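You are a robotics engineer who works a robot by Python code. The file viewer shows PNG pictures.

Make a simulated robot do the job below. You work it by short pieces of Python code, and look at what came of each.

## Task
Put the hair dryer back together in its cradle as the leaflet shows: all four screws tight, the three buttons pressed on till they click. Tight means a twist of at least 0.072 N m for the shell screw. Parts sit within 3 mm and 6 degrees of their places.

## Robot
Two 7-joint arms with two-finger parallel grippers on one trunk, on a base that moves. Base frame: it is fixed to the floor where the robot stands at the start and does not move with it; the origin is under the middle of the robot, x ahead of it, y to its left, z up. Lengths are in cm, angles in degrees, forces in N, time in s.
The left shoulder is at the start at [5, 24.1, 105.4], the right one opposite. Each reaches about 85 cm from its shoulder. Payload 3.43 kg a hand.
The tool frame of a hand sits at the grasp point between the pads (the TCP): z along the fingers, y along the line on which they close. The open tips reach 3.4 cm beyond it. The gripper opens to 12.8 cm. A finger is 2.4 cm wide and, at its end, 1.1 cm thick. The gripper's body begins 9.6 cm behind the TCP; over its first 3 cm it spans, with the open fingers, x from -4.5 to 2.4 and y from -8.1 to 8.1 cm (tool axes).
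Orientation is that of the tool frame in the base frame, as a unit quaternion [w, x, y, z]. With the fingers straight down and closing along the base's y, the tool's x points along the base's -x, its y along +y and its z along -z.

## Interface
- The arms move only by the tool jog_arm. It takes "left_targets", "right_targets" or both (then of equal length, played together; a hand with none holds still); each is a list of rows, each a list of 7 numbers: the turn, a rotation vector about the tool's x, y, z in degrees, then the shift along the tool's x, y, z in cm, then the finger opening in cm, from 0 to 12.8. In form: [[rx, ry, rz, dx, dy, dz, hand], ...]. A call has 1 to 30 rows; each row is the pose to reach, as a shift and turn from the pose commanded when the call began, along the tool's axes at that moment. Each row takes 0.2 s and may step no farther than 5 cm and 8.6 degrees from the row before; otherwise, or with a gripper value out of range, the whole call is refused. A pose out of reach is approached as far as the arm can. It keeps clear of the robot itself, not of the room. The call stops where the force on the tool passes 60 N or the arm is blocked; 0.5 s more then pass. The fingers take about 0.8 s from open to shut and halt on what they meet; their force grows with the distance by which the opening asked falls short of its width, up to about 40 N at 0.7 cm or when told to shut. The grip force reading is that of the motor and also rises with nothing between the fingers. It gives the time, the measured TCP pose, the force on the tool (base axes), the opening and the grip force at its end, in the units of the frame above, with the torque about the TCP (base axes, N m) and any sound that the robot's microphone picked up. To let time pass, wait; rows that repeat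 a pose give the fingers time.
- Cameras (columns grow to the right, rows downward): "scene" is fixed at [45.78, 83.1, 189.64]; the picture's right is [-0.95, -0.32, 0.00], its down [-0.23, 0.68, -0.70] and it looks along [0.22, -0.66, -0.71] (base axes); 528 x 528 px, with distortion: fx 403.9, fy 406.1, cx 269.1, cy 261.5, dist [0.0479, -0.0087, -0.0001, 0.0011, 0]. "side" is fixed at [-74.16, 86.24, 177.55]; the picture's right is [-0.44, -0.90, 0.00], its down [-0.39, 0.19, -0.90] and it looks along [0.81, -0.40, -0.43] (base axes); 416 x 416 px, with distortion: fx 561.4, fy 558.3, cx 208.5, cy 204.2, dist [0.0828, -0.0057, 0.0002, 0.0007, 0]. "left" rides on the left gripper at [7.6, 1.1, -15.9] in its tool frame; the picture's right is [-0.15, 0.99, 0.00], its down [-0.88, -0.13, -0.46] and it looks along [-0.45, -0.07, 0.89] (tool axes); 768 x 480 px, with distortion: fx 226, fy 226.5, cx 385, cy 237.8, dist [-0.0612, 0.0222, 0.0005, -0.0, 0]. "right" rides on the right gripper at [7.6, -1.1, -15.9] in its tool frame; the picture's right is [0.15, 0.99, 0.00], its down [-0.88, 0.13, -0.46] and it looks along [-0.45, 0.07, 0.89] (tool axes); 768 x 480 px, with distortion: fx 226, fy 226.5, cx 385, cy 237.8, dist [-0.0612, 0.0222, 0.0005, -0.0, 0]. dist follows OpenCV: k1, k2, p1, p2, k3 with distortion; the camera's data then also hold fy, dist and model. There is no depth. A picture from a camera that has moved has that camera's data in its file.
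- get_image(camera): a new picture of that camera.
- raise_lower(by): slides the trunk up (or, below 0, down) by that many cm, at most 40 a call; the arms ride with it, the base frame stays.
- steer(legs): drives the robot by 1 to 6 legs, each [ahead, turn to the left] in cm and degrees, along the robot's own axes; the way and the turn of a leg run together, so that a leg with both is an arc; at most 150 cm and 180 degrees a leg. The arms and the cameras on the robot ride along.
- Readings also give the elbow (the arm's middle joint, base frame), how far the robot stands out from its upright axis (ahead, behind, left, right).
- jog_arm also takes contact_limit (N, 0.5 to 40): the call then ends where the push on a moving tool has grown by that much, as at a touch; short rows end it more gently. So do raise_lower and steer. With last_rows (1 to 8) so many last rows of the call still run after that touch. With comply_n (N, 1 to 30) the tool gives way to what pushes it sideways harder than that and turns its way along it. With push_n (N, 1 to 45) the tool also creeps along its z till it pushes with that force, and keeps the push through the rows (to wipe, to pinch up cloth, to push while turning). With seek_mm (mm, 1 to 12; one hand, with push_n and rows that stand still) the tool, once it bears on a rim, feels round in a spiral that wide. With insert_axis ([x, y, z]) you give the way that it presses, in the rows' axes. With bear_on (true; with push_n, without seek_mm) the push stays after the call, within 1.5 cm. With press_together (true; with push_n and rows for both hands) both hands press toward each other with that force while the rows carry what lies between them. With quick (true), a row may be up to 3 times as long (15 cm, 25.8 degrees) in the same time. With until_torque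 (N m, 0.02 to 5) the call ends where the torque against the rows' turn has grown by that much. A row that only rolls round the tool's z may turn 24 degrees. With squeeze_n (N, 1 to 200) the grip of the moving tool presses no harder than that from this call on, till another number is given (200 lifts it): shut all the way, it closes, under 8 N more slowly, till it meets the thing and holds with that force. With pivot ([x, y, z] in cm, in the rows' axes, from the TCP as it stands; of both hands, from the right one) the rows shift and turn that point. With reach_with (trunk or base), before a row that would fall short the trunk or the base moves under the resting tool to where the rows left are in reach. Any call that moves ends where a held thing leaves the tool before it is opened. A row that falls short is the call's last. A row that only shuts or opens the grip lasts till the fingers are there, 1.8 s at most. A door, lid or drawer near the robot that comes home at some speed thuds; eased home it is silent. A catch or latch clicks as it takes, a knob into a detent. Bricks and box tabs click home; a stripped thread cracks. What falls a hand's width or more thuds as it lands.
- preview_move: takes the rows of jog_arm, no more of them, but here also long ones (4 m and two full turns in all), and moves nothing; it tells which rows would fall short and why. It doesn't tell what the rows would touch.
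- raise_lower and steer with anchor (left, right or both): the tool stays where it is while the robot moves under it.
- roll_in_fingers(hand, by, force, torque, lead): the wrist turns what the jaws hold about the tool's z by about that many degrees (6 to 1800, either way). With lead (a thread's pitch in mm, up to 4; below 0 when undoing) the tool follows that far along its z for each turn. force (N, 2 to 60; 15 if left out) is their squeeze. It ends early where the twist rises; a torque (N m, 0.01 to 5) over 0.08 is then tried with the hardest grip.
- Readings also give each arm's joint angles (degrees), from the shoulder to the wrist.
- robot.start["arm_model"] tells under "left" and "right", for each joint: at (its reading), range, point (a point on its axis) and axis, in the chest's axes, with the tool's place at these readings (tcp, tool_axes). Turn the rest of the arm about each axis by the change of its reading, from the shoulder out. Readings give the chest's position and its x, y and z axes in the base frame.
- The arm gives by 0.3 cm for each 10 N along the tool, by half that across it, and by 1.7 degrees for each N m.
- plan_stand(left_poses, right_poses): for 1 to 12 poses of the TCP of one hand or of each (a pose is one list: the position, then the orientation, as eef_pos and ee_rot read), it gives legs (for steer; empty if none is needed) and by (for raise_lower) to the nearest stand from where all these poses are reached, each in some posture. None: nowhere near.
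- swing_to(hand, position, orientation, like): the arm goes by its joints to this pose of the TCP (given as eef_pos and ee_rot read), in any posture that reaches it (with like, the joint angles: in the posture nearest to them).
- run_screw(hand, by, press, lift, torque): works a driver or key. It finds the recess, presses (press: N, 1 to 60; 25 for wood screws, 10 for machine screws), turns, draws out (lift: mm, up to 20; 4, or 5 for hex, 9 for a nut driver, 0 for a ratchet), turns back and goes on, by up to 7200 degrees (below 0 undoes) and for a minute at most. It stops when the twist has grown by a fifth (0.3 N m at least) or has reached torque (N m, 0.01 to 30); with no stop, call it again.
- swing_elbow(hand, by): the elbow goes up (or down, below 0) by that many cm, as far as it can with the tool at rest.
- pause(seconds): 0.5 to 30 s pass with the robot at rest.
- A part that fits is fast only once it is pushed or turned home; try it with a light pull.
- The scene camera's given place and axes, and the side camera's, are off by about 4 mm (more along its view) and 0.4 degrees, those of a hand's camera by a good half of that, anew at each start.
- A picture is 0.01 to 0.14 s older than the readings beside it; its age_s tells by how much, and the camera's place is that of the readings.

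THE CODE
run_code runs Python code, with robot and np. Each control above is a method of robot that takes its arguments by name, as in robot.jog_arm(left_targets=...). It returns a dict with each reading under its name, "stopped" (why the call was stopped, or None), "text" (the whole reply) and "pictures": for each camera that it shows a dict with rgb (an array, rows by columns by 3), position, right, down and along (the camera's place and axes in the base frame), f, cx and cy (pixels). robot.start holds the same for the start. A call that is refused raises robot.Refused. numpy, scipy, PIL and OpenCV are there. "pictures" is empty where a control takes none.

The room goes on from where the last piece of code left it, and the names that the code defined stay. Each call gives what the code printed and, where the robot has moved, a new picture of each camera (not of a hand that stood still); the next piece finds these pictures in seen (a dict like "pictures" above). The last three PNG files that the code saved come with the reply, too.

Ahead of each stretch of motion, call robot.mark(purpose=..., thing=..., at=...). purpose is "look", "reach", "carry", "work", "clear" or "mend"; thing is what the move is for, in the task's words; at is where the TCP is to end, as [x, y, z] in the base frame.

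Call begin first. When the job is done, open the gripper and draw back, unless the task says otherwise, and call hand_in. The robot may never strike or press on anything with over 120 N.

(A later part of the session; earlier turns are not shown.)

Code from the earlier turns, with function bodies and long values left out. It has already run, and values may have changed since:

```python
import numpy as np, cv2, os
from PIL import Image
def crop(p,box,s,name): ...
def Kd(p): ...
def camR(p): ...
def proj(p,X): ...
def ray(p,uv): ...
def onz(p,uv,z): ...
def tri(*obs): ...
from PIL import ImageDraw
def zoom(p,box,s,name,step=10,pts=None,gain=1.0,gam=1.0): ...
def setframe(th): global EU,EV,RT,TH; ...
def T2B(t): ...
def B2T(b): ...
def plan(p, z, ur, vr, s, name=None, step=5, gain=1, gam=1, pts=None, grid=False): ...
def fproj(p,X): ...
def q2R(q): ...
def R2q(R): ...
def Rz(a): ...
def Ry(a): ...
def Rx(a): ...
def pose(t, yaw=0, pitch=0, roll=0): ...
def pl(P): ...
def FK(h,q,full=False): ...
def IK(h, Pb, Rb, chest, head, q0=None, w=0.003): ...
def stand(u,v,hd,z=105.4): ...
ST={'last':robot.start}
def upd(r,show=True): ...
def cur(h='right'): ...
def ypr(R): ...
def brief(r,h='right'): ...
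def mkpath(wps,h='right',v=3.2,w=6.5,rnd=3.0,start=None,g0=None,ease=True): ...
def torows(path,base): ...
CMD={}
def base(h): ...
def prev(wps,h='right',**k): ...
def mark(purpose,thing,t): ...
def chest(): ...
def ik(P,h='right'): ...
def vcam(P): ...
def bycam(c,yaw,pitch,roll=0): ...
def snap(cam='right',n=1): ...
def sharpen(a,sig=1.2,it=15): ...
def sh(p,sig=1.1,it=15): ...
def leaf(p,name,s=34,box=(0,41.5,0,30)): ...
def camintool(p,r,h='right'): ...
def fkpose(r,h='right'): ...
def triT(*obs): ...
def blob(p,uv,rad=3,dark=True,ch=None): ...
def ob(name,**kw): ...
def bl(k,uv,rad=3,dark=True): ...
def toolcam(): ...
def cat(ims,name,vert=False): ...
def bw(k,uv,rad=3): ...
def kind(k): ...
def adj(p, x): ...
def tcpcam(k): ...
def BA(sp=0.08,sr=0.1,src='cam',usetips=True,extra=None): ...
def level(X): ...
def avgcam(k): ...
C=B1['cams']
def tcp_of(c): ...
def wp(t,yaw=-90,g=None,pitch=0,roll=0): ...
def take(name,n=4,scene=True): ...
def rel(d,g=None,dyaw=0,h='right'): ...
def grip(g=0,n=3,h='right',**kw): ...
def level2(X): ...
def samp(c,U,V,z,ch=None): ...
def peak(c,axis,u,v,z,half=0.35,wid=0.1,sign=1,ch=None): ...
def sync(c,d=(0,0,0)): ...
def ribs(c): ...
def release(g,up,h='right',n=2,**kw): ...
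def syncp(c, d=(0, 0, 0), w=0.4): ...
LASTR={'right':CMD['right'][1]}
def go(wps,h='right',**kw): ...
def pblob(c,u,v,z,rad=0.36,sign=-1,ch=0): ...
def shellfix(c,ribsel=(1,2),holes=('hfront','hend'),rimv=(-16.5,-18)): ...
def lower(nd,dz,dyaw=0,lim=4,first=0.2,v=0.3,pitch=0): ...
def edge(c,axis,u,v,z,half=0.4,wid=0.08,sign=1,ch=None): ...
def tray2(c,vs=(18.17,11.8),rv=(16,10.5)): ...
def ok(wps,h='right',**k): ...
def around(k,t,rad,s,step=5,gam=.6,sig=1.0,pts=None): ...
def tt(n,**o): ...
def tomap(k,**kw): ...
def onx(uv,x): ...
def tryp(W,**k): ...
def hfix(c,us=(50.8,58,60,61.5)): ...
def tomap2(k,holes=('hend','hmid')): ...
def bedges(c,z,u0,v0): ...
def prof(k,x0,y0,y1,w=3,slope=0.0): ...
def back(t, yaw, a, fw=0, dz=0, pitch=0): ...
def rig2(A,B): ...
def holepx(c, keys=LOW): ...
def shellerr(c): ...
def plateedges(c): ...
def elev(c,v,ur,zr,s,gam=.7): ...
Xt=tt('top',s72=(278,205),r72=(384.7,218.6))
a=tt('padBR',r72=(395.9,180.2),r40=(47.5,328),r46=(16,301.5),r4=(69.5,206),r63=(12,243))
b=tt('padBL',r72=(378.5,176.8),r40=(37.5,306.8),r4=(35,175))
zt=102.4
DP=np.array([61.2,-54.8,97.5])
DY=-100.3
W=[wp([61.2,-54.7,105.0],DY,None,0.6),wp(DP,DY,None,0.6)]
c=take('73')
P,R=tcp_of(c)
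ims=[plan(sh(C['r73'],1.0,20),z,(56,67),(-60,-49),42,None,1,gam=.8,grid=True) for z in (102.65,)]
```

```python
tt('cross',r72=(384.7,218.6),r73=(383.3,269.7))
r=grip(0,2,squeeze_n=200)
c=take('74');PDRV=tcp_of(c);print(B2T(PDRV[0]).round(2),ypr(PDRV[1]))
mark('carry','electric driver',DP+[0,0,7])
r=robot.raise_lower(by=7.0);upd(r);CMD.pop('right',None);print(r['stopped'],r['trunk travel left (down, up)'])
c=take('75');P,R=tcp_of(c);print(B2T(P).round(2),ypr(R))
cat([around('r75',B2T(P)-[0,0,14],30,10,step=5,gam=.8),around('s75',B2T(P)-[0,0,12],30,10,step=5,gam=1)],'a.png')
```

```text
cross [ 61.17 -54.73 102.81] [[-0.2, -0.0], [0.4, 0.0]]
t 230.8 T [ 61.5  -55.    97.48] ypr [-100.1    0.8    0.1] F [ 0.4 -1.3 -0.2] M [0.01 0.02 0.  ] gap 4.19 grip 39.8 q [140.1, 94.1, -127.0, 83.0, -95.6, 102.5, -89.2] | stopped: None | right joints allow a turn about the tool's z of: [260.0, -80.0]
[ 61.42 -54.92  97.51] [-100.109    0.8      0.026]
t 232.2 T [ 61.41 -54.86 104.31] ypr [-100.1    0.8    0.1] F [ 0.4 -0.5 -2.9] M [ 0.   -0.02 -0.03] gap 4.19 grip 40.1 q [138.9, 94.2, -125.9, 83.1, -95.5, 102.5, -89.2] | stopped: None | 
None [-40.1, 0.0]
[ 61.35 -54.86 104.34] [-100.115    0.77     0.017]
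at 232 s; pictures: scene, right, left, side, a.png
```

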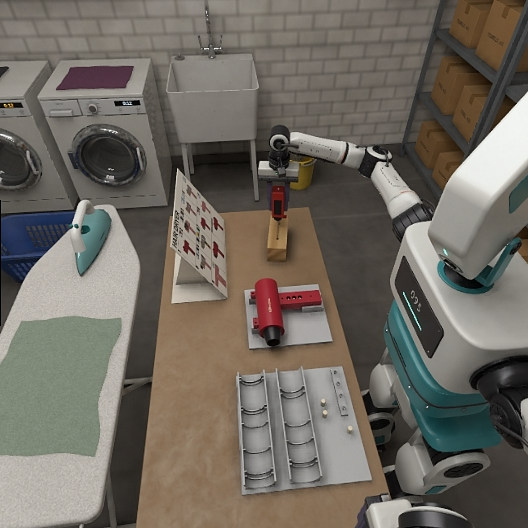

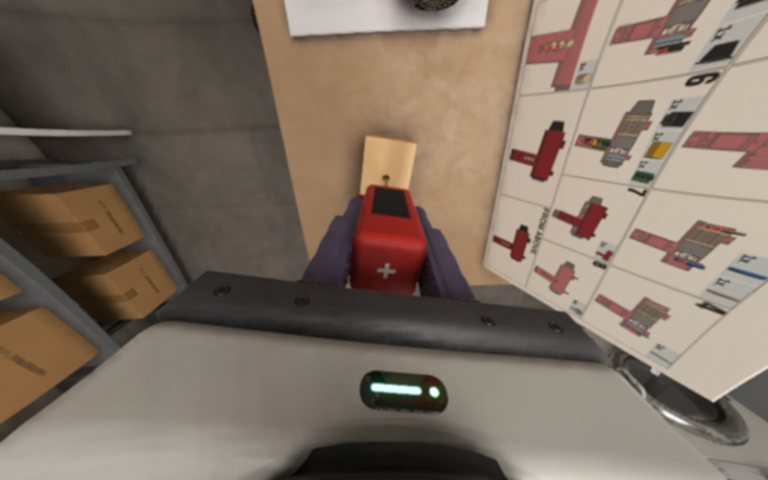

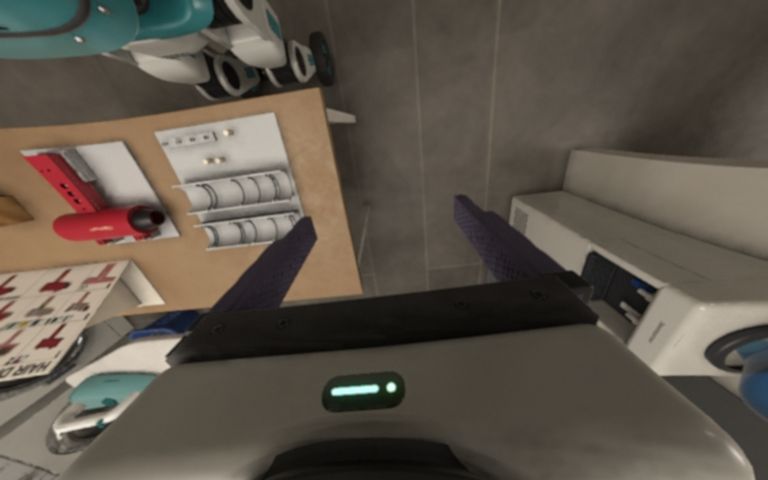

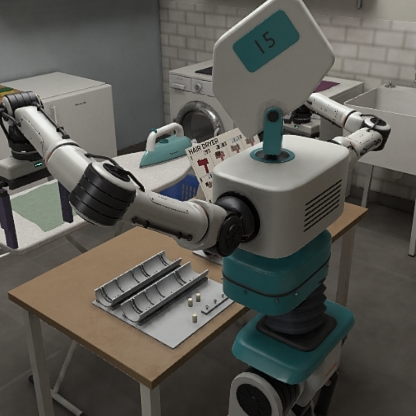

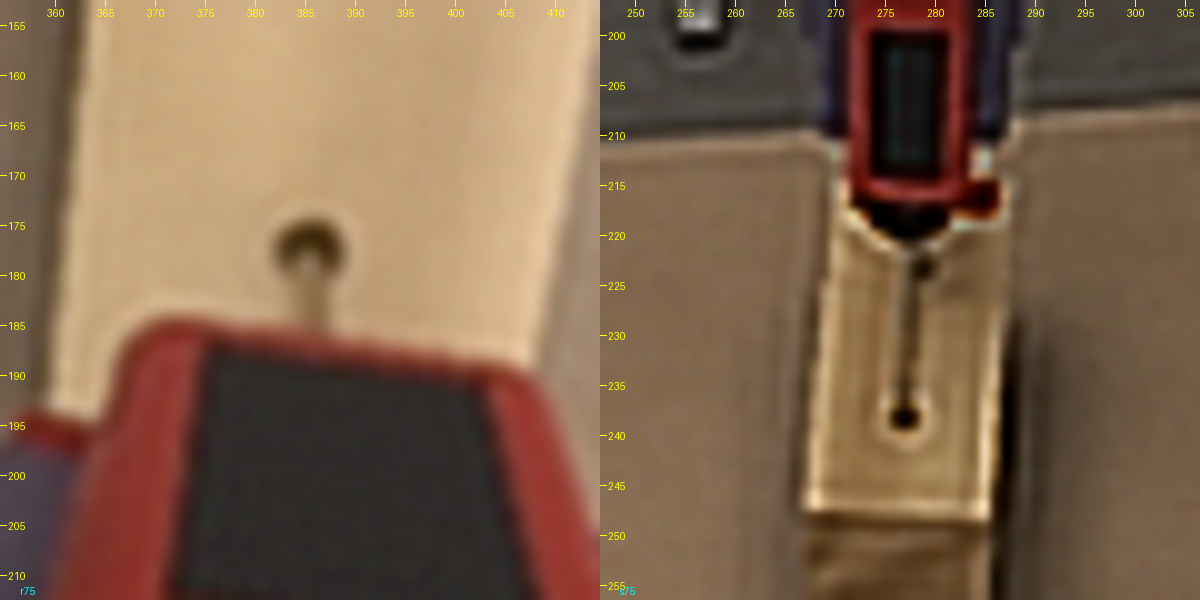

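```python
S0=np.array([50.7,4,82]);L=[]
for k in C:
    if k[0]=='r':
        c=C[k];uv=fproj(c,T2B([[50.7,-1.3,82],[50.7,9.4,82]]));d=np.linalg.norm(T2B(S0)-c['position'])
        if d<36 and (uv[:,0]>5).all() and (uv[:,0]<763).all() and (uv[:,1]>5).all() and (uv[:,1]<275).all(): L.append(k);print(k,B2T(c['position']).round(1),round(d,1),uv.round().tolist())
```

```text
r6 [ 63.5  15.7 110.3] 33.2 [[280.0, 240.0], [275.0, 163.0]]
r16 [ 63.1  11.2 103.8] 26.1 [[256.0, 231.0], [243.0, 123.0]]
r17 [ 63.1  11.2 103.8] 26.1 [[257.0, 232.0], [244.0, 124.0]]
r25 [ 74.1  14.4 103.9] 33.7 [[167.0, 243.0], [132.0, 143.0]]
r26 [ 74.1  14.5 103.9] 33.7 [[166.0, 244.0], [131.0, 145.0]]
r34 [ 73.8   7.4 103.9] 32.0 [[146.0, 183.0], [88.0, 40.0]]
r35 [ 74.    7.3 103.8] 32.1 [[143.0, 183.0], [81.0, 40.0]]
r38 [ 60.7  16.2 101.1] 24.8 [[533.0, 265.0], [435.0, 248.0]]
r39 [ 60.9  16.3 100.9] 24.7 [[533.0, 268.0], [435.0, 251.0]]
r44 [ 48.8  -2.2 101.1] 20.2 [[387.0, 152.0], [504.0, 190.0]]
r45 [ 48.7  -2.1 100.7] 19.7 [[386.0, 152.0], [504.0, 193.0]]
r50 [ 49.9 -21.2 106.2] 34.9 [[569.0, 163.0], [659.0, 179.0]]
r54 [ 50.  -21.  106.2] 34.8 [[567.0, 164.0], [657.0, 179.0]]
r55 [ 45.6  19.9 101. ] 25.3 [[118.0, 151.0], [251.0, 170.0]]
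r56 [ 45.7  19.7 100.5] 24.8 [[111.0, 148.0], [249.0, 169.0]]
at 232 s; pictures: none, as the robot has not moved
```

```python
def stack(ims,name):
    W=max(i.width for i in ims);H=sum(i.height for i in ims);o=Image.new('RGB',(W,H));y=0
    for i in ims: o.paste(i,(0,y));y+=i.height
    o.save(name)
ims=[]
for k in ['r44','r45','r38','r55','r16','r54']:
    im=plan(sh(C[k],1.0,20),82.0,(49.6,51.9),(-3,11),80,None,0.5,gam=1,grid=True);ImageDraw.Draw(im).text((60,im.height-14),k,fill=(255,0,0));ims.append(im)
stack(ims,'a.png')
```

```text
at 232 s; pictures: a.png
```

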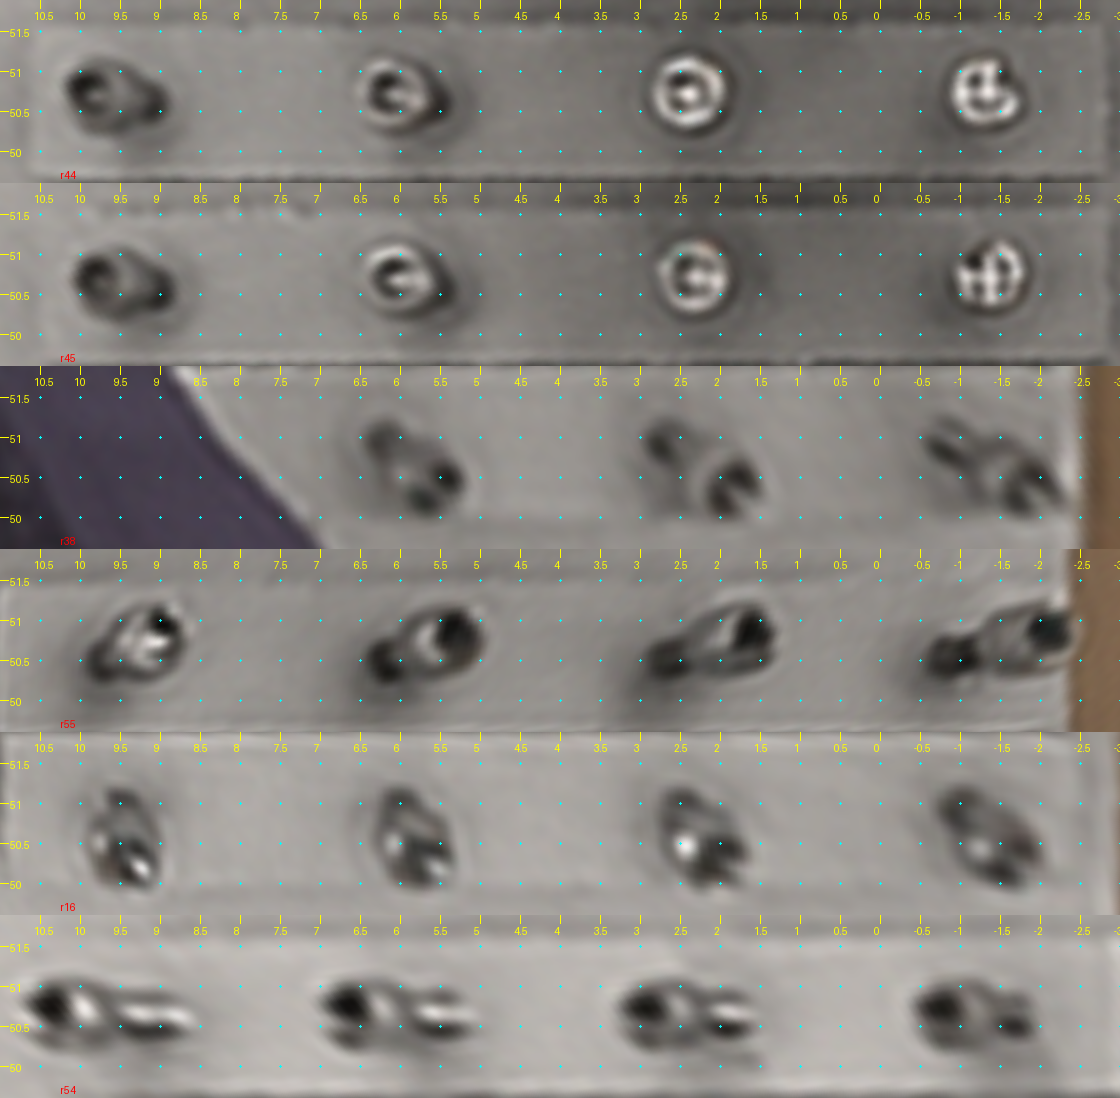

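```python
ims=[]
SC=[(50.67,-1.35),(50.67,2.25),(50.67,5.85),(50.67,9.45)]
for k in ['r44','r45','r38','r55','r16','r54']:
    im=plan(sh(C[k],1.0,20),82.55,(49.6,51.9),(-3,11),80,None,0.5,gam=1,grid=False,pts=SC);d=ImageDraw.Draw(im);d.text((60,im.height-14),k,fill=(255,0,0))
    for q in SC:
        x=(11-q[1])*80;y=(51.9-q[0])*80;d.ellipse([x-36,y-36,x+36,y+36],outline=(255,80,0))
    ims.append(im)
stack(ims,'a.png')
```

```text
at 232 s; pictures: a.png
```

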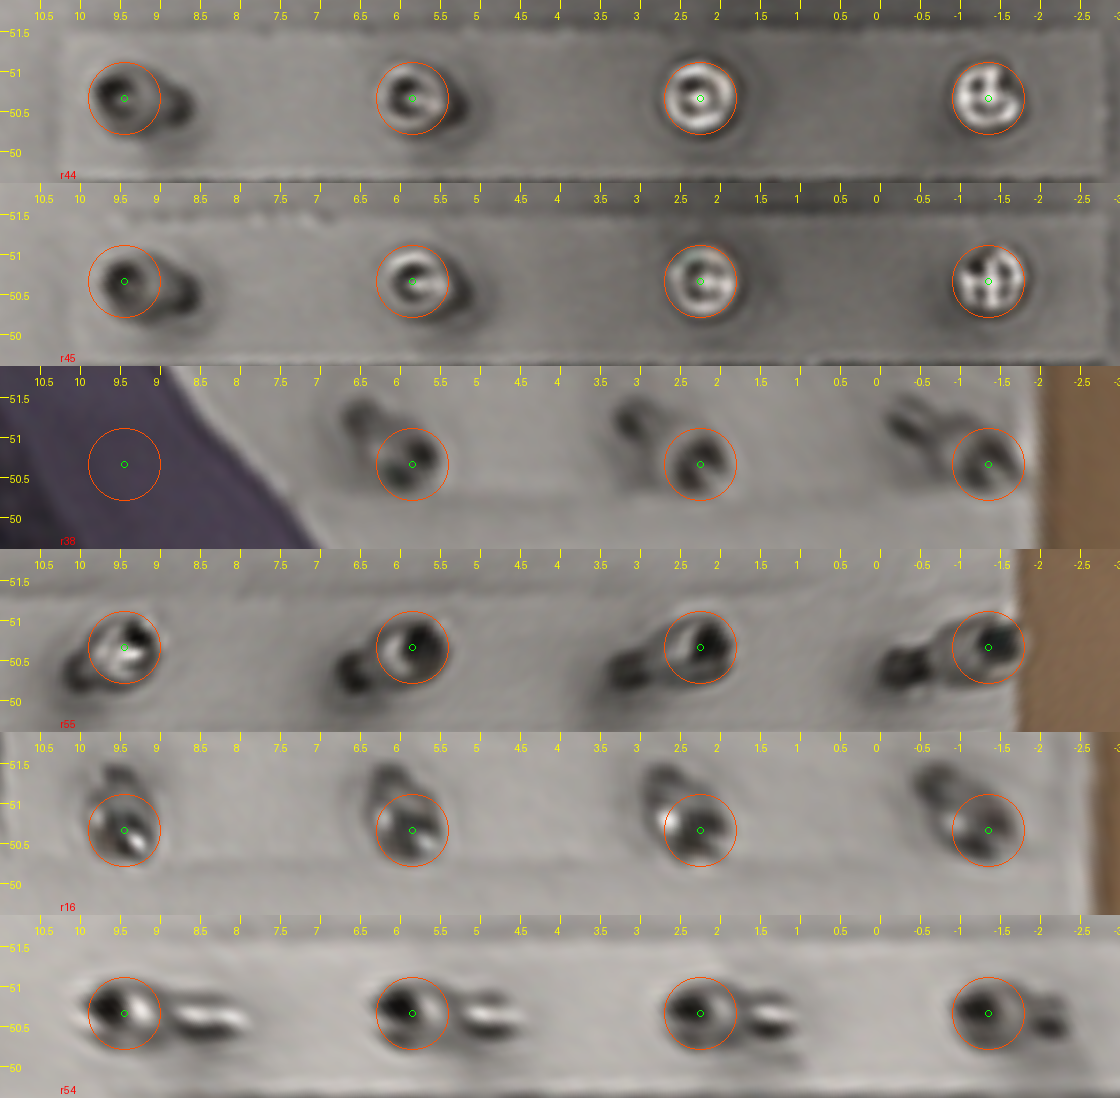

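```python
def intool(c):
    P,R=tcp_of(c);d=dict(c);d['position']=R.T@(np.array(c['position'])-P)
    for a in('right','down','along'): d[a]=R.T@np.array(c[a])
    return d
t75=intool(C['r75']);print(t75['position'])
cat([zoom(sh(C['r75'],1.0,20),(345,170,430,295),7,None,5,gam=.8),zoom(sh(C['r74'],1.0,20),(345,170,430,295),7,None,5,gam=.8)],'a.png')
```

```text
[  7.379  -1.165 -15.647]
at 232 s; pictures: a.png
```

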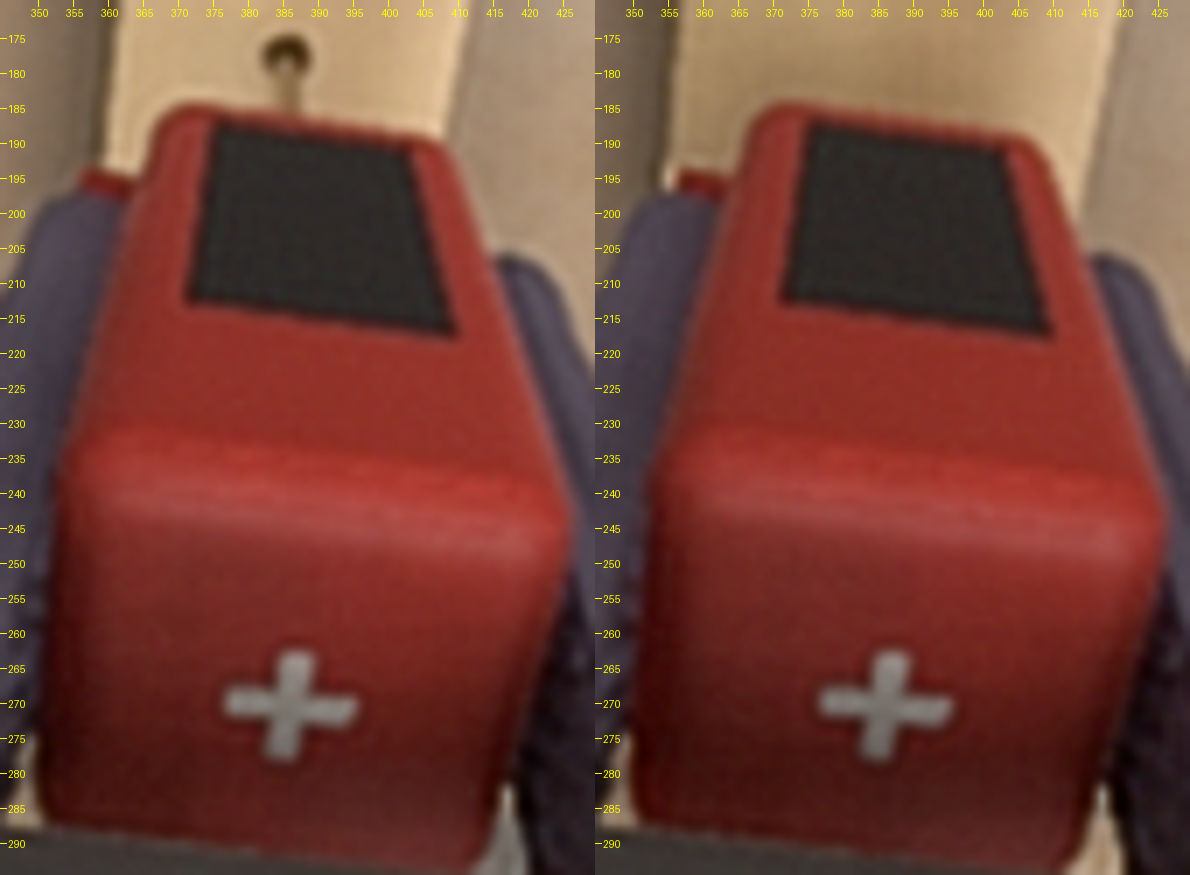

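```python
print('cross',onz(t75,np.array([385.8,270.4]),-5.3).round(2))
for z in (4.0,4.27,4.5):
    a=onz(t75,np.array([375.0,186.5]),z);b=onz(t75,np.array([403.0,190.2]),z);print('padB',z,((a+b)/2).round(2),(b-a).round(2))
for z in (-2.2,-2.0,-1.8):
    a=onz(t75,np.array([370.7,213.0]),z);b=onz(t75,np.array([410.0,217.9]),z);print('padT',z,((a+b)/2).round(2),(b-a).round(2))
for z in (16.8,17.1,17.4): print('tip',z,onz(t75,np.array([385.6,178.0]),z).round(2))
print('shaft',onz(t75,np.array([385.7,184.0]),14).round(2))
P,R=tcp_of(C['r75']);hm=onz(C['r75'],np.array([385.4,177.3]),86.96);print('hole',B2T(hm).round(2),(R.T@(hm-P)).round(2))
```

```text
cross [ 0.05 -0.03 -5.3 ]
padB 4.0 [ 2.2  -0.02  4.  ] [0.03 2.5  0.  ]
padB 4.27 [ 2.13 -0.    4.27] [0.03 2.53 0.  ]
padB 4.5 [2.07 0.01 4.5 ] [0.03 2.56 0.  ]
padT -2.2 [ 2.11 -0.02 -2.2 ] [0.03 2.53 0.  ]
padT -2.0 [ 2.04 -0.01 -2.  ] [0.04 2.57 0.  ]
padT -1.8 [ 1.96  0.01 -1.8 ] [0.04 2.61 0.  ]
tip 16.8 [ 0.24  0.01 16.8 ]
tip 17.1 [ 0.17  0.02 17.1 ]
tip 17.4 [ 0.11  0.03 17.4 ]
shaft [ 0.08  0.03 14.  ]
hole [ 61.33 -54.88  86.96] [ 0.21 -0.02 17.38]
at 232 s; pictures: none, as the robot has not moved
```

```python
TIP=np.array([0.1,0.02,17.25])
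def wt(t,yaw=-95,pitch=0,roll=0,tip=None):
    P,R=pose(t,yaw,pitch,roll);return (P-R@(TIP if tip is None else np.array(tip)),R,None)
def tipof(c,tip=None):
    P,R=tcp_of(c);return B2T(P+R@(TIP if tip is None else np.array(tip)))
SZ=82.6
W=[wt([61.3,-54.8,89.2],-100),wt([60,-42,90],-98),wt([57.5,-20,89],-95),wt([51.5,-3.5,87],-90),wt([*SC[0],SZ+1.6],-90)]
ok(W);print([ik(w)[0].tolist() for w in W])
mark('reach','screw',B2T(W[-1][0]))
r=go(W,v=3.2,rnd=2.5)
c=take('76');print(tipof(c).round(2),ypr(tcp_of(c)[1]))
t=tipof(c)
cat([around('r76',t,22,14,step=5,gam=1,pts=[t,[*SC[0],SZ],[*SC[1],SZ]]),around('s76',t,22,14,step=5,gam=1,pts=[t,[*SC[0],SZ],[*SC[1],SZ]])],'a.png')
```

```text
[[140.0, 93.0, -124.0, 82.0, -95.0, 105.0, -90.0], [141.0, 96.0, -123.0, 109.0, -88.0, 109.0, -66.0], [135.0, 70.0, -123.0, 135.0, -73.0, 87.0, -24.0], [126.0, 32.0, -111.0, 140.0, -69.0, 68.0, 9.0], [118.0, 27.0, -109.0, 140.0, -77.0, 68.0, 18.0]]
t 236.9 T [ 50.63  -1.74 101.79] ypr [-89.9  -0.1   0.2] F [ 0.2 -0.5 -3.1] M [ 0.04 -0.03  0.02] gap 4.19 grip 39.9 q [124.4, 25.8, -112.9, 140.2, -73.8, 63.1, 15.7] | stopped: None | right joints allow a turn about the tool's z of: [230.0, -60.0]
[50.63 -1.46 84.61] [-89.936  -0.111   0.103]
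at 237 s; pictures: scene, right, side, a.png
```

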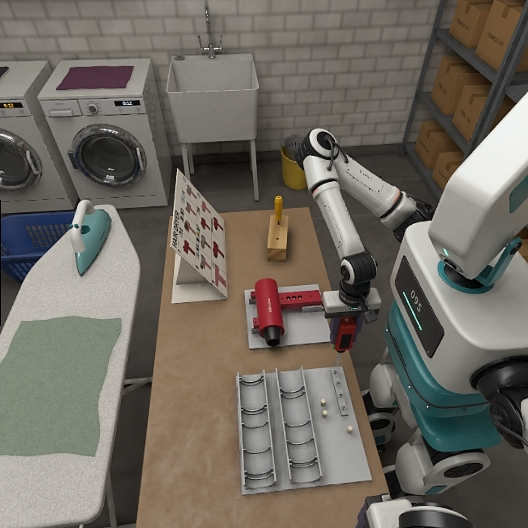

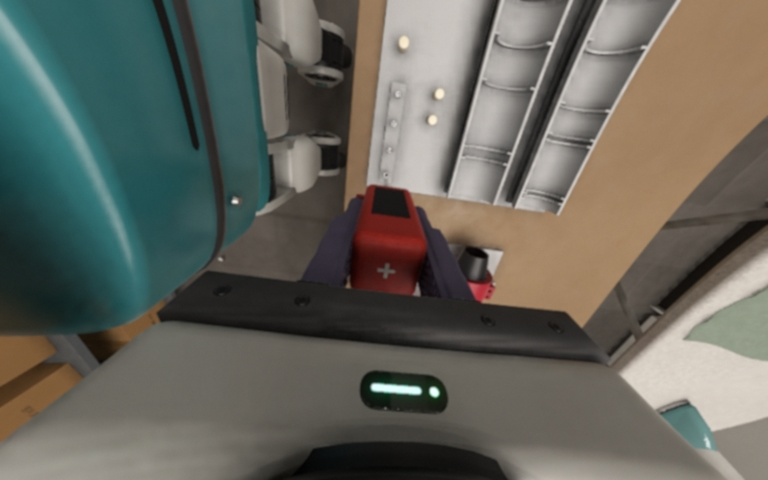

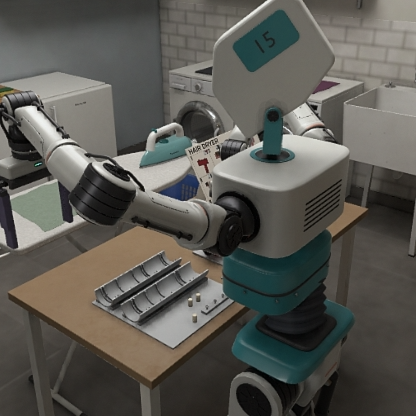

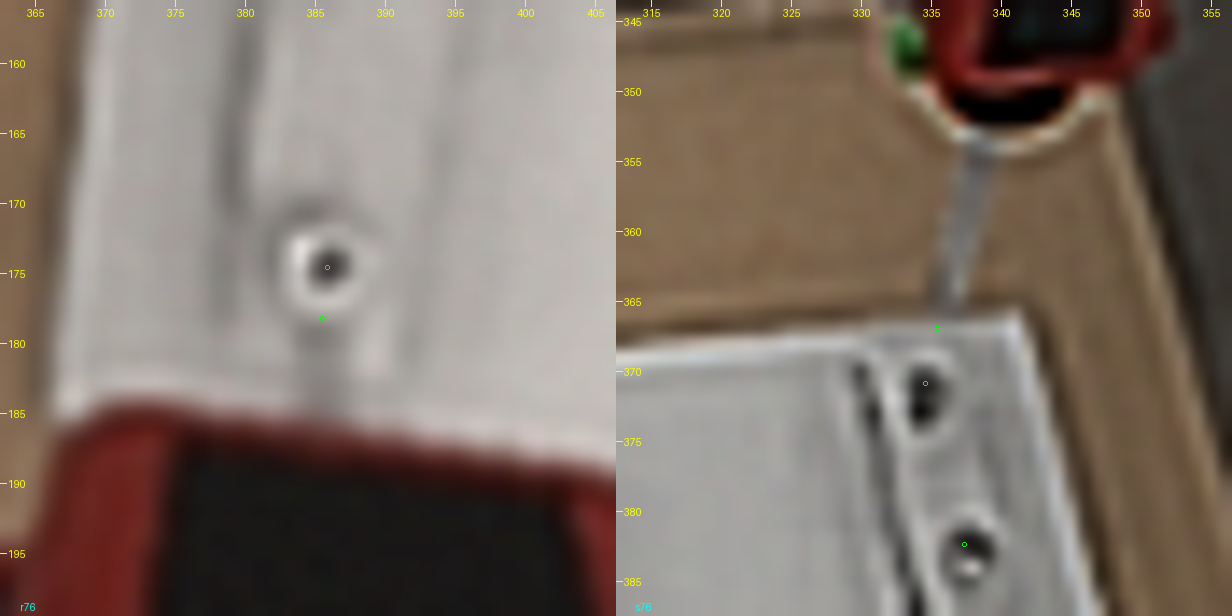

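```python
def tipto(c,t,v=0.6,lim=None,dyaw=0):
    d=np.array(t,float)-tipof(c)
    kw={} if lim is None else dict(contact_limit=lim)
    return go([rel(d,dyaw=dyaw)],v=v,rnd=0,**kw)
r=tipto(C['r76'],[*SC[0],SZ+0.65],lim=4)
c=take('77');t=tipof(c);print(t.round(2),ypr(tcp_of(c)[1]))
cat([around('r77',t,22,14,step=5,gam=1,pts=[t,[*SC[0],SZ],[*SC[1],SZ]]),around('s77',t,22,14,step=5,gam=1,pts=[t,[*SC[0],SZ],[*SC[1],SZ]])],'a.png')
```

```text
t 238.2 T [ 50.78  -1.37 100.42] ypr [-89.8  -0.1   0.2] F [ 0.3  0.2 -2.9] M [-0.03 -0.03  0.  ] gap 4.19 grip 39.5 q [122.4, 24.2, -114.7, 139.9, -77.2, 61.8, 17.3] | stopped: None | right joints allow a turn about the tool's z of: [240.0, -70.0]
[50.78 -1.25 83.15] [-89.894  -0.086   0.152]
at 238 s; pictures: scene, right, side, a.png
```

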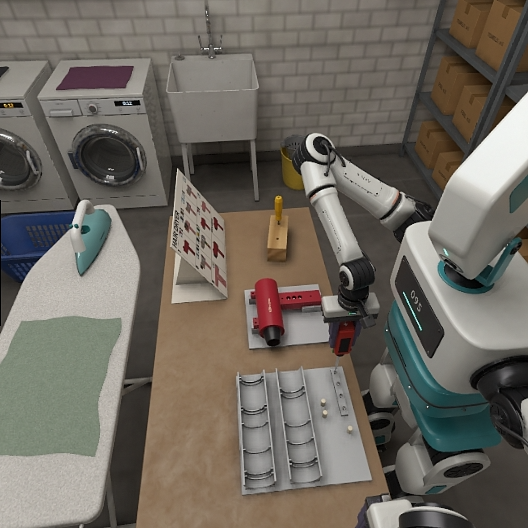

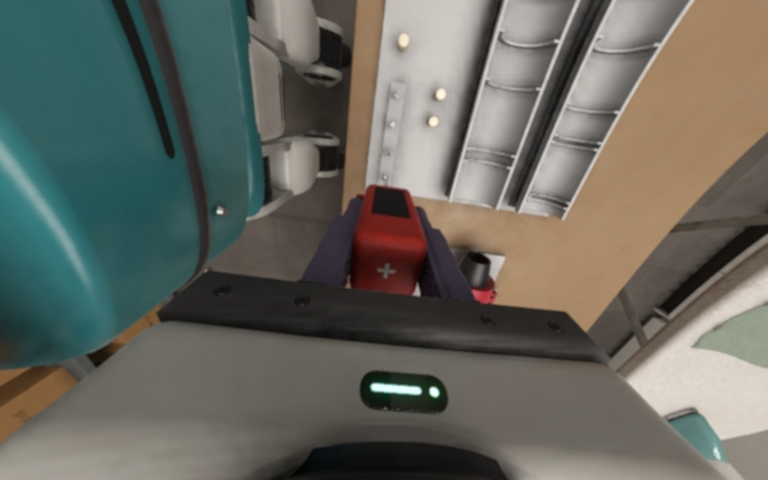

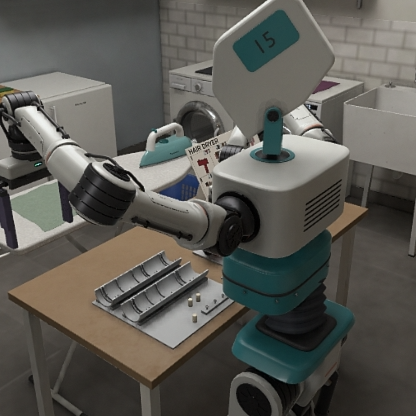

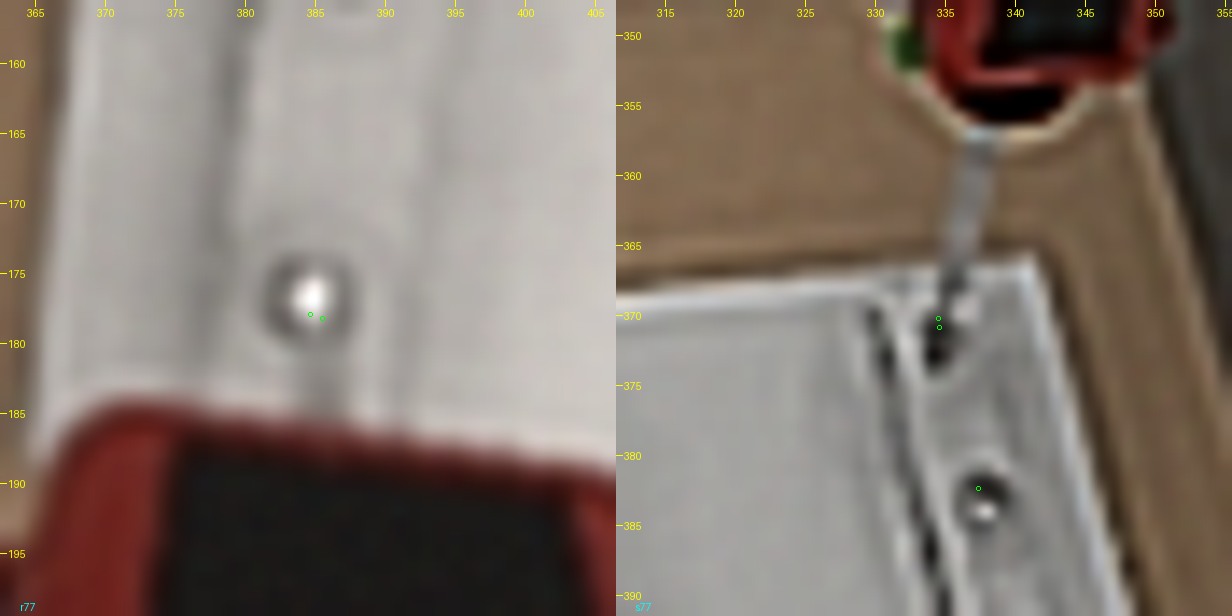

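```python
mark('work','screw',B2T(cur()[0])+[0,0,1.0])
r=robot.run_screw(hand='right',by=360,press=5,lift=18);upd(r);CMD.pop('right',None);LASTR['right']=cur()[1]
print(r['text'])
c=take('78');t=tipof(c);print(t.round(2),ypr(tcp_of(c)[1]))
cat([around('r78',t,22,14,step=5,gam=1,pts=[t,[*SC[0],SZ],[*SC[1],SZ]]),around('s78',t,22,14,step=5,gam=1,pts=[t,[*SC[0],SZ],[*SC[1],SZ]])],'a.png')
```

```text
t 332.5 T [50.83 -1.08 99.47] ypr [-155.8    0.7    0.1] F [ 0.1 -0.3 -3.3] M [0. 0. 0.] gap 4.19 grip 40.7 q [83.3, 28.9, -84.7, 138.7, -91.7, 95.8, 86.7] | stopped: the bit has found no recess | turned: 0.0 / stopped: the bit has found no recess
time: 332.5
left_eef_pos: [34.5, 71.82, 124.01]
left_ee_rot: [0.0, -0.224, 0.975, -0.001]
left_wrist_force: [0.2, 0.3, 0.5]
left_torque: [-0.02, 0.03, 0.04]
left_finger_gap: 12.81
left_grip_force: 0.1
left_joint angles: [-3.4, 122.2, 22.0, 95.3, 124.7, -102.0, 16.5]
left_elbow: [5.81, 65.48, 140.4]
right_eef_pos: [46.7, 20.1, 99.47]
right_ee_rot: [0.003, 0.911, 0.412, -0.005]
right_wrist_force: [0.2, -0.2, -3.3]
right_torque: [0.0, 0.0, 0.0]
right_finger_gap: 4.19
right_grip_force: 40.7
right_joint angles: [83.3, 28.9, -84.7, 138.7, -91.7, 95.8, 86.7]
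right_elbow: [66.65, -2.13, 119.97]
trunk travel left (down, up): [-40.4, -0.2]
robot x, y, heading: [20.75, 17.37, 25.8]
stands out: [40.8, 28.0, 56.8, 43.3]
chest position: [20.83, 17.1, 123.31]
chest axes: [[0.8996, 0.4366, -0.0001], [-0.4366, 0.8996, 0.0001], [0.0001, 0.0, 1.0]]
turned: 0.0
stopped: the bit has found no recess
[50.68 -1.15 82.26] [-155.823    0.682    0.041]
at 332 s; pictures: scene, right, left, side, a.png
```

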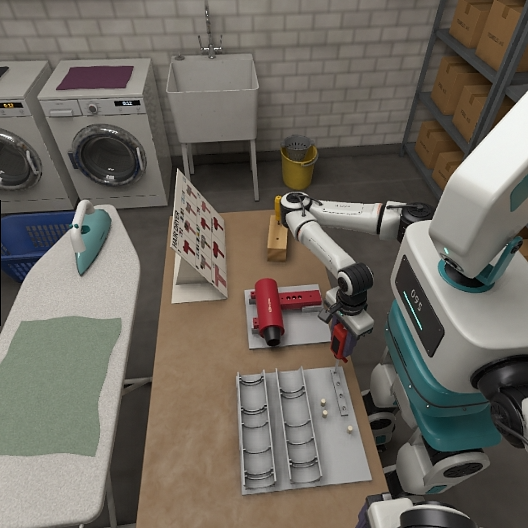

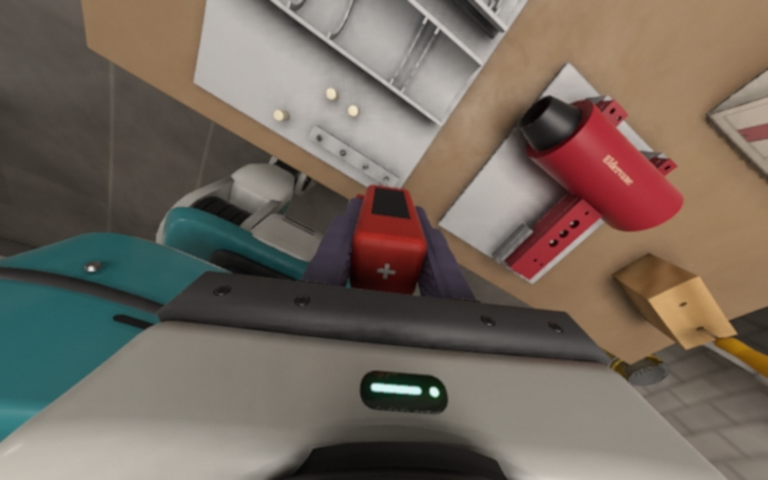

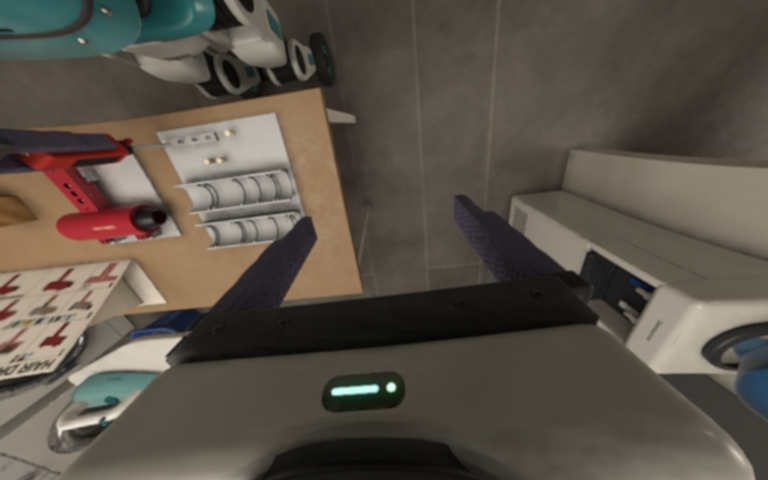

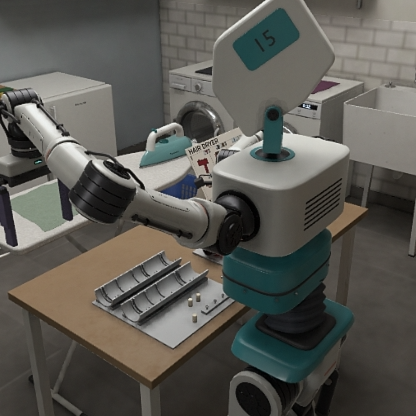

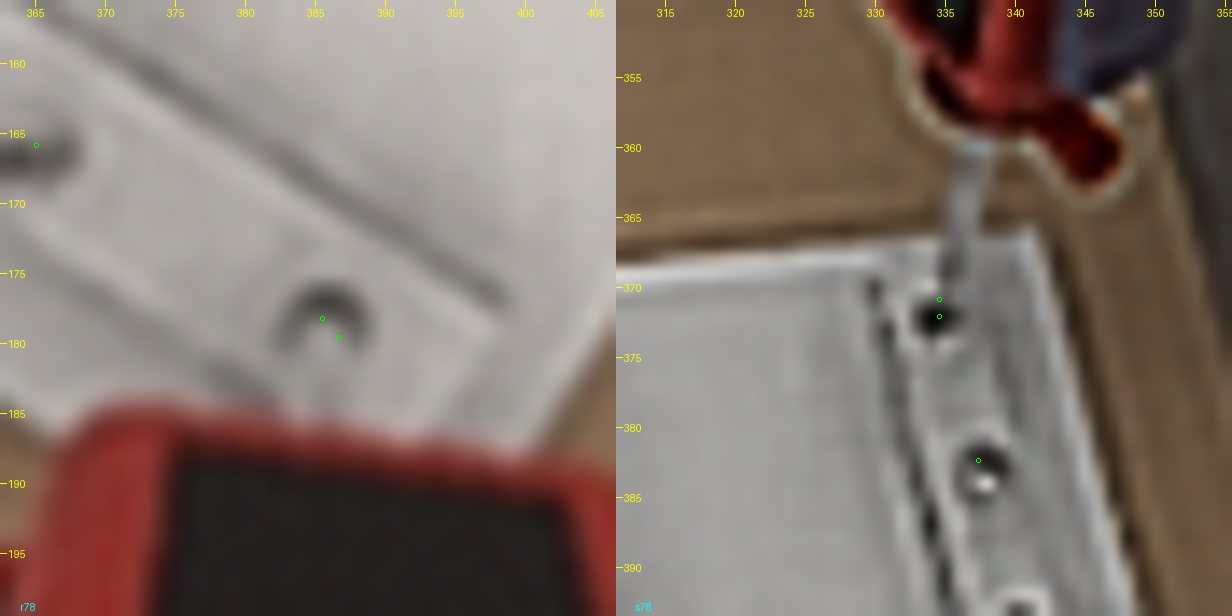

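```python
c=take('78',n=12)
l=snap('left',12);d=snap('side',12)
t=tipof(c)
def ar(p,t,rad,s,gam=1,pts=None,step=5,sig=1.0):
    u,v=fproj(p,T2B(t))[0];u=int(u);v=int(v)
    return zoom(sh(p,sig,20),(u-rad,v-rad,u+rad,v+rad),s,None,step,gam=gam,pts=None if pts is None else fproj(p,T2B(pts)))
cat([ar(c,t,14,16),ar(C['s78'],t,14,16),ar(l,t,20,11.2)],'a.png')
cat([ar(C['r77'],t,14,16),ar(C['s75'],t,14,16),ar(d,t,20,11.2)],'b.png')
```

```text
at 332 s; pictures: a.png, b.png
```

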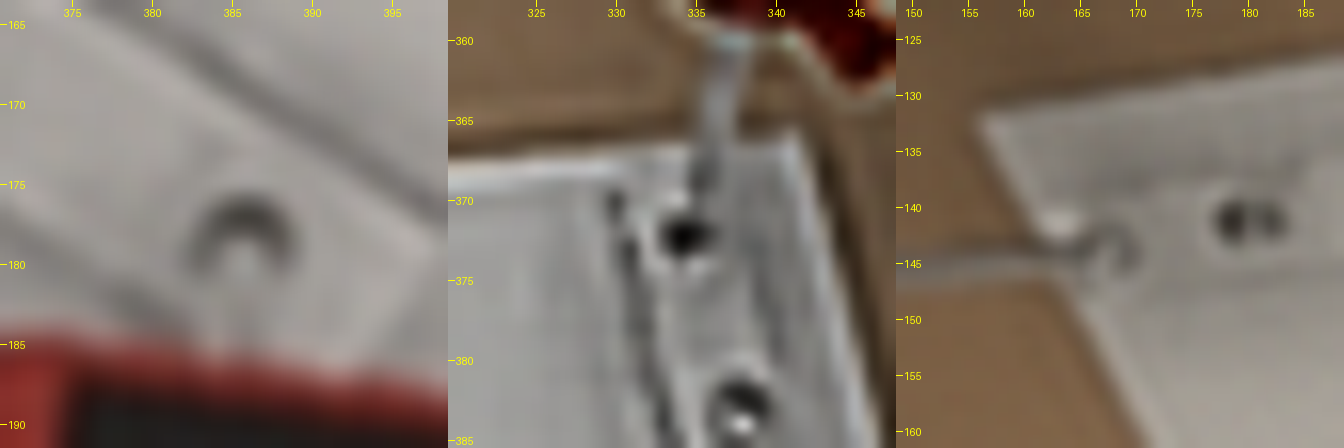

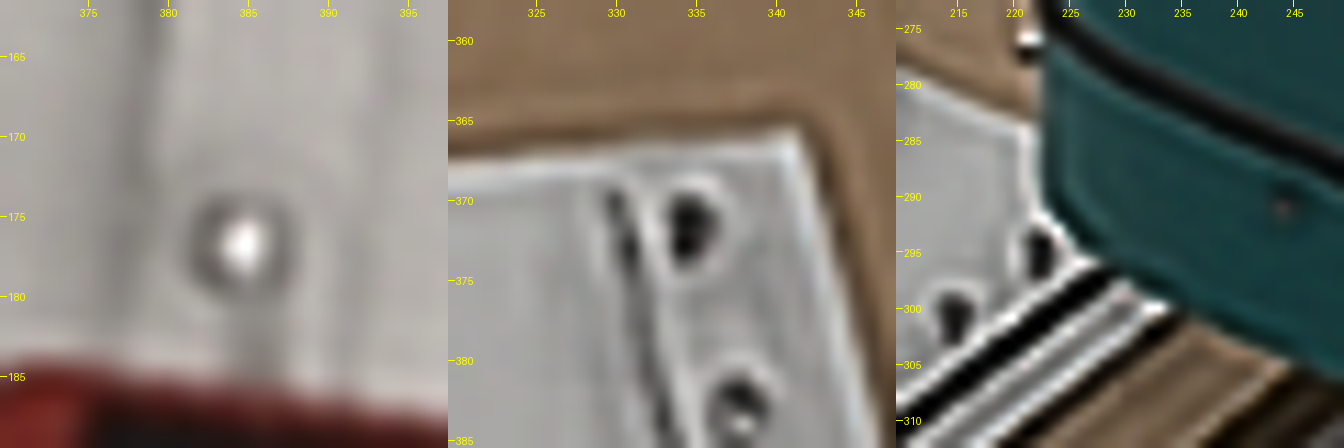

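```python
pts=[[*s,z] for s in SC for z in (82.6,81.3)]
print(fproj(l,T2B(pts)).round(1).tolist(),fproj(l,T2B(t)).round(1),B2T(l['position']))
im1=zoom(sh(l,1.0,20),(140,125,225,155),15,None,5,pts=fproj(l,T2B(pts)))
im2=zoom(l,(140,125,225,155),15,None,5)
stack([im1,im2],'a.png')
cat([zoom(sh(C[k],1.0,20),(325,355,352,415),12,None,5,pts=fproj(C[k],T2B(pts))) for k in ('s75','s76','s77','s78')],'b.png')
```

```text
[[167.3, 143.1], [171.9, 142.7], [180.8, 141.0], [185.1, 140.6], [194.5, 138.8], [198.5, 138.5], [208.2, 136.6], [211.9, 136.3]] [[169.3 142.9]] [ 53.595  52.062 140.04 ]
at 332 s; pictures: a.png, b.png
```

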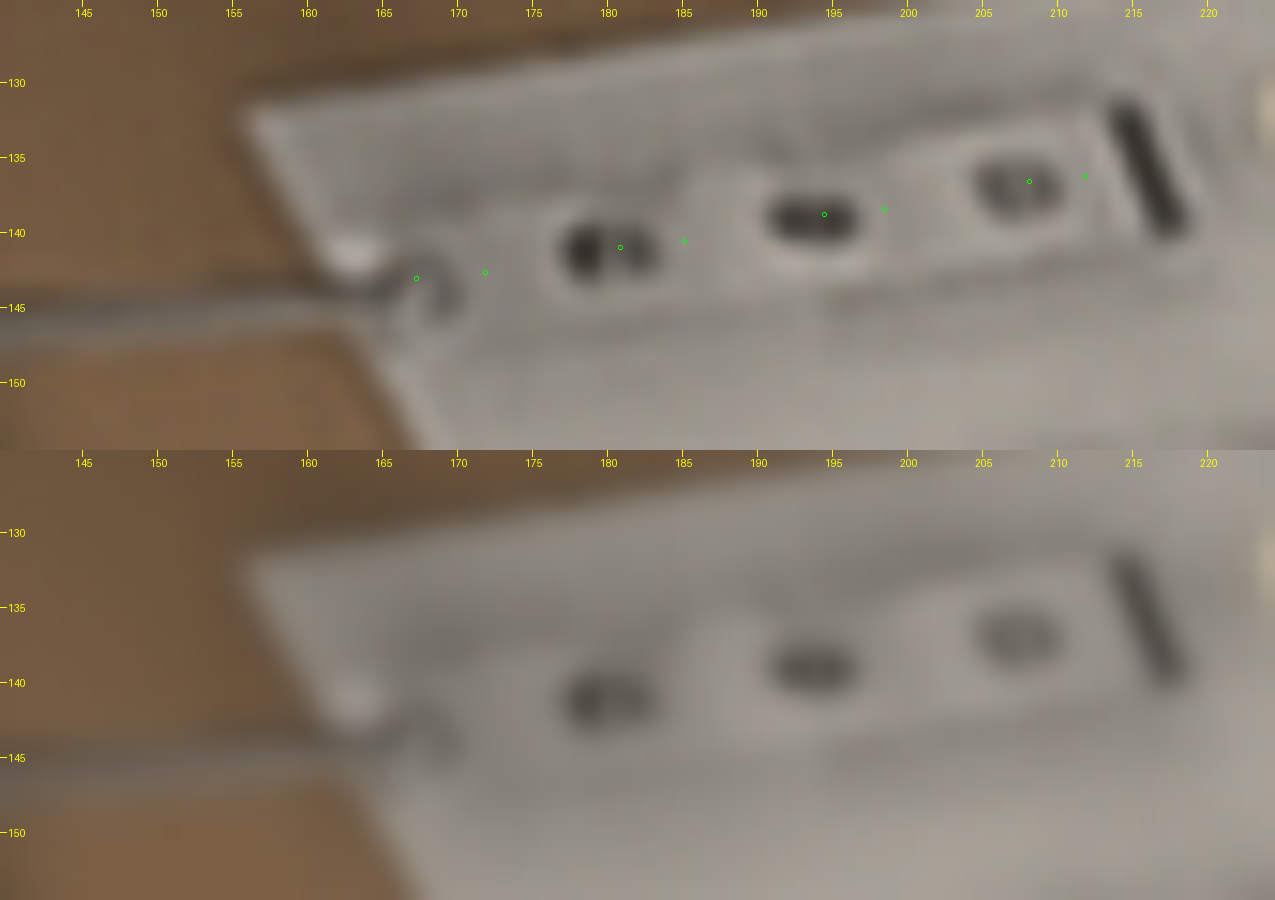

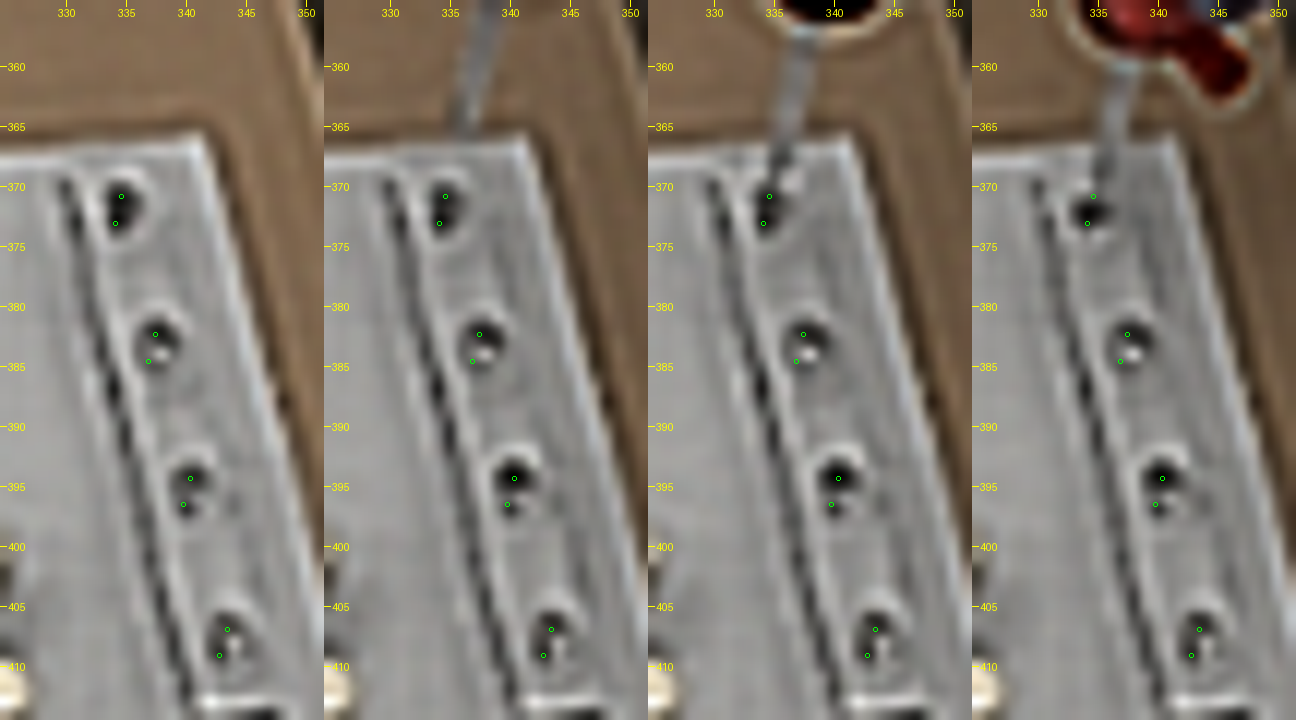

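```python
print({k:v for k,v in r.items() if k not in('text','pictures')}.keys())
C['l78']=l
tt('head',r78=(385.6,179.0),s78=(334.2,372.3))
tt('head',r78=(385.6,179.0),l78=(170.2,143.3))
for z in (81.55,81.85,82.2,82.6): print(z,B2T(onz(C['r78'],np.array([385.6,179.0]),z)).round(2))
ims=[]
for k,z in [('r76',82.55),('r77',82.55),('r78',82.55),('r78',81.85)]:
    im=plan(sh(C[k],1.0,20),z,(49.3,52.2),(-3,11),80,None,0.5,gam=1,grid=False,pts=SC);d=ImageDraw.Draw(im);d.text((60,im.height-14),k,fill=(255,0,0))
    ims.append(im)
stack(ims,'a.png')
```

```text
dict_keys(['stopped', 'time', 'left_eef_pos', 'left_ee_rot', 'left_wrist_force', 'left_torque', 'left_finger_gap', 'left_grip_force', 'left_joint angles', 'left_elbow', 'right_eef_pos', 'right_ee_rot', 'right_wrist_force', 'right_torque', 'right_finger_gap', 'right_grip_force', 'right_joint angles', 'right_elbow', 'trunk travel left (down, up)', 'robot x, y, heading', 'stands out', 'chest position', 'chest axes', 'turned'])
head [50.64 -1.25 81.99] [[0.4, -0.6], [0.4, -0.0]]
head [50.67 -1.21 82.04] [[0.3, -0.8], [-0.4, -0.5]]
81.55 [50.45 -1.3  81.55]
81.85 [50.51 -1.26 81.85]
82.2 [50.58 -1.22 82.2 ]
82.6 [50.66 -1.17 82.6 ]
at 332 s; pictures: a.png
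```

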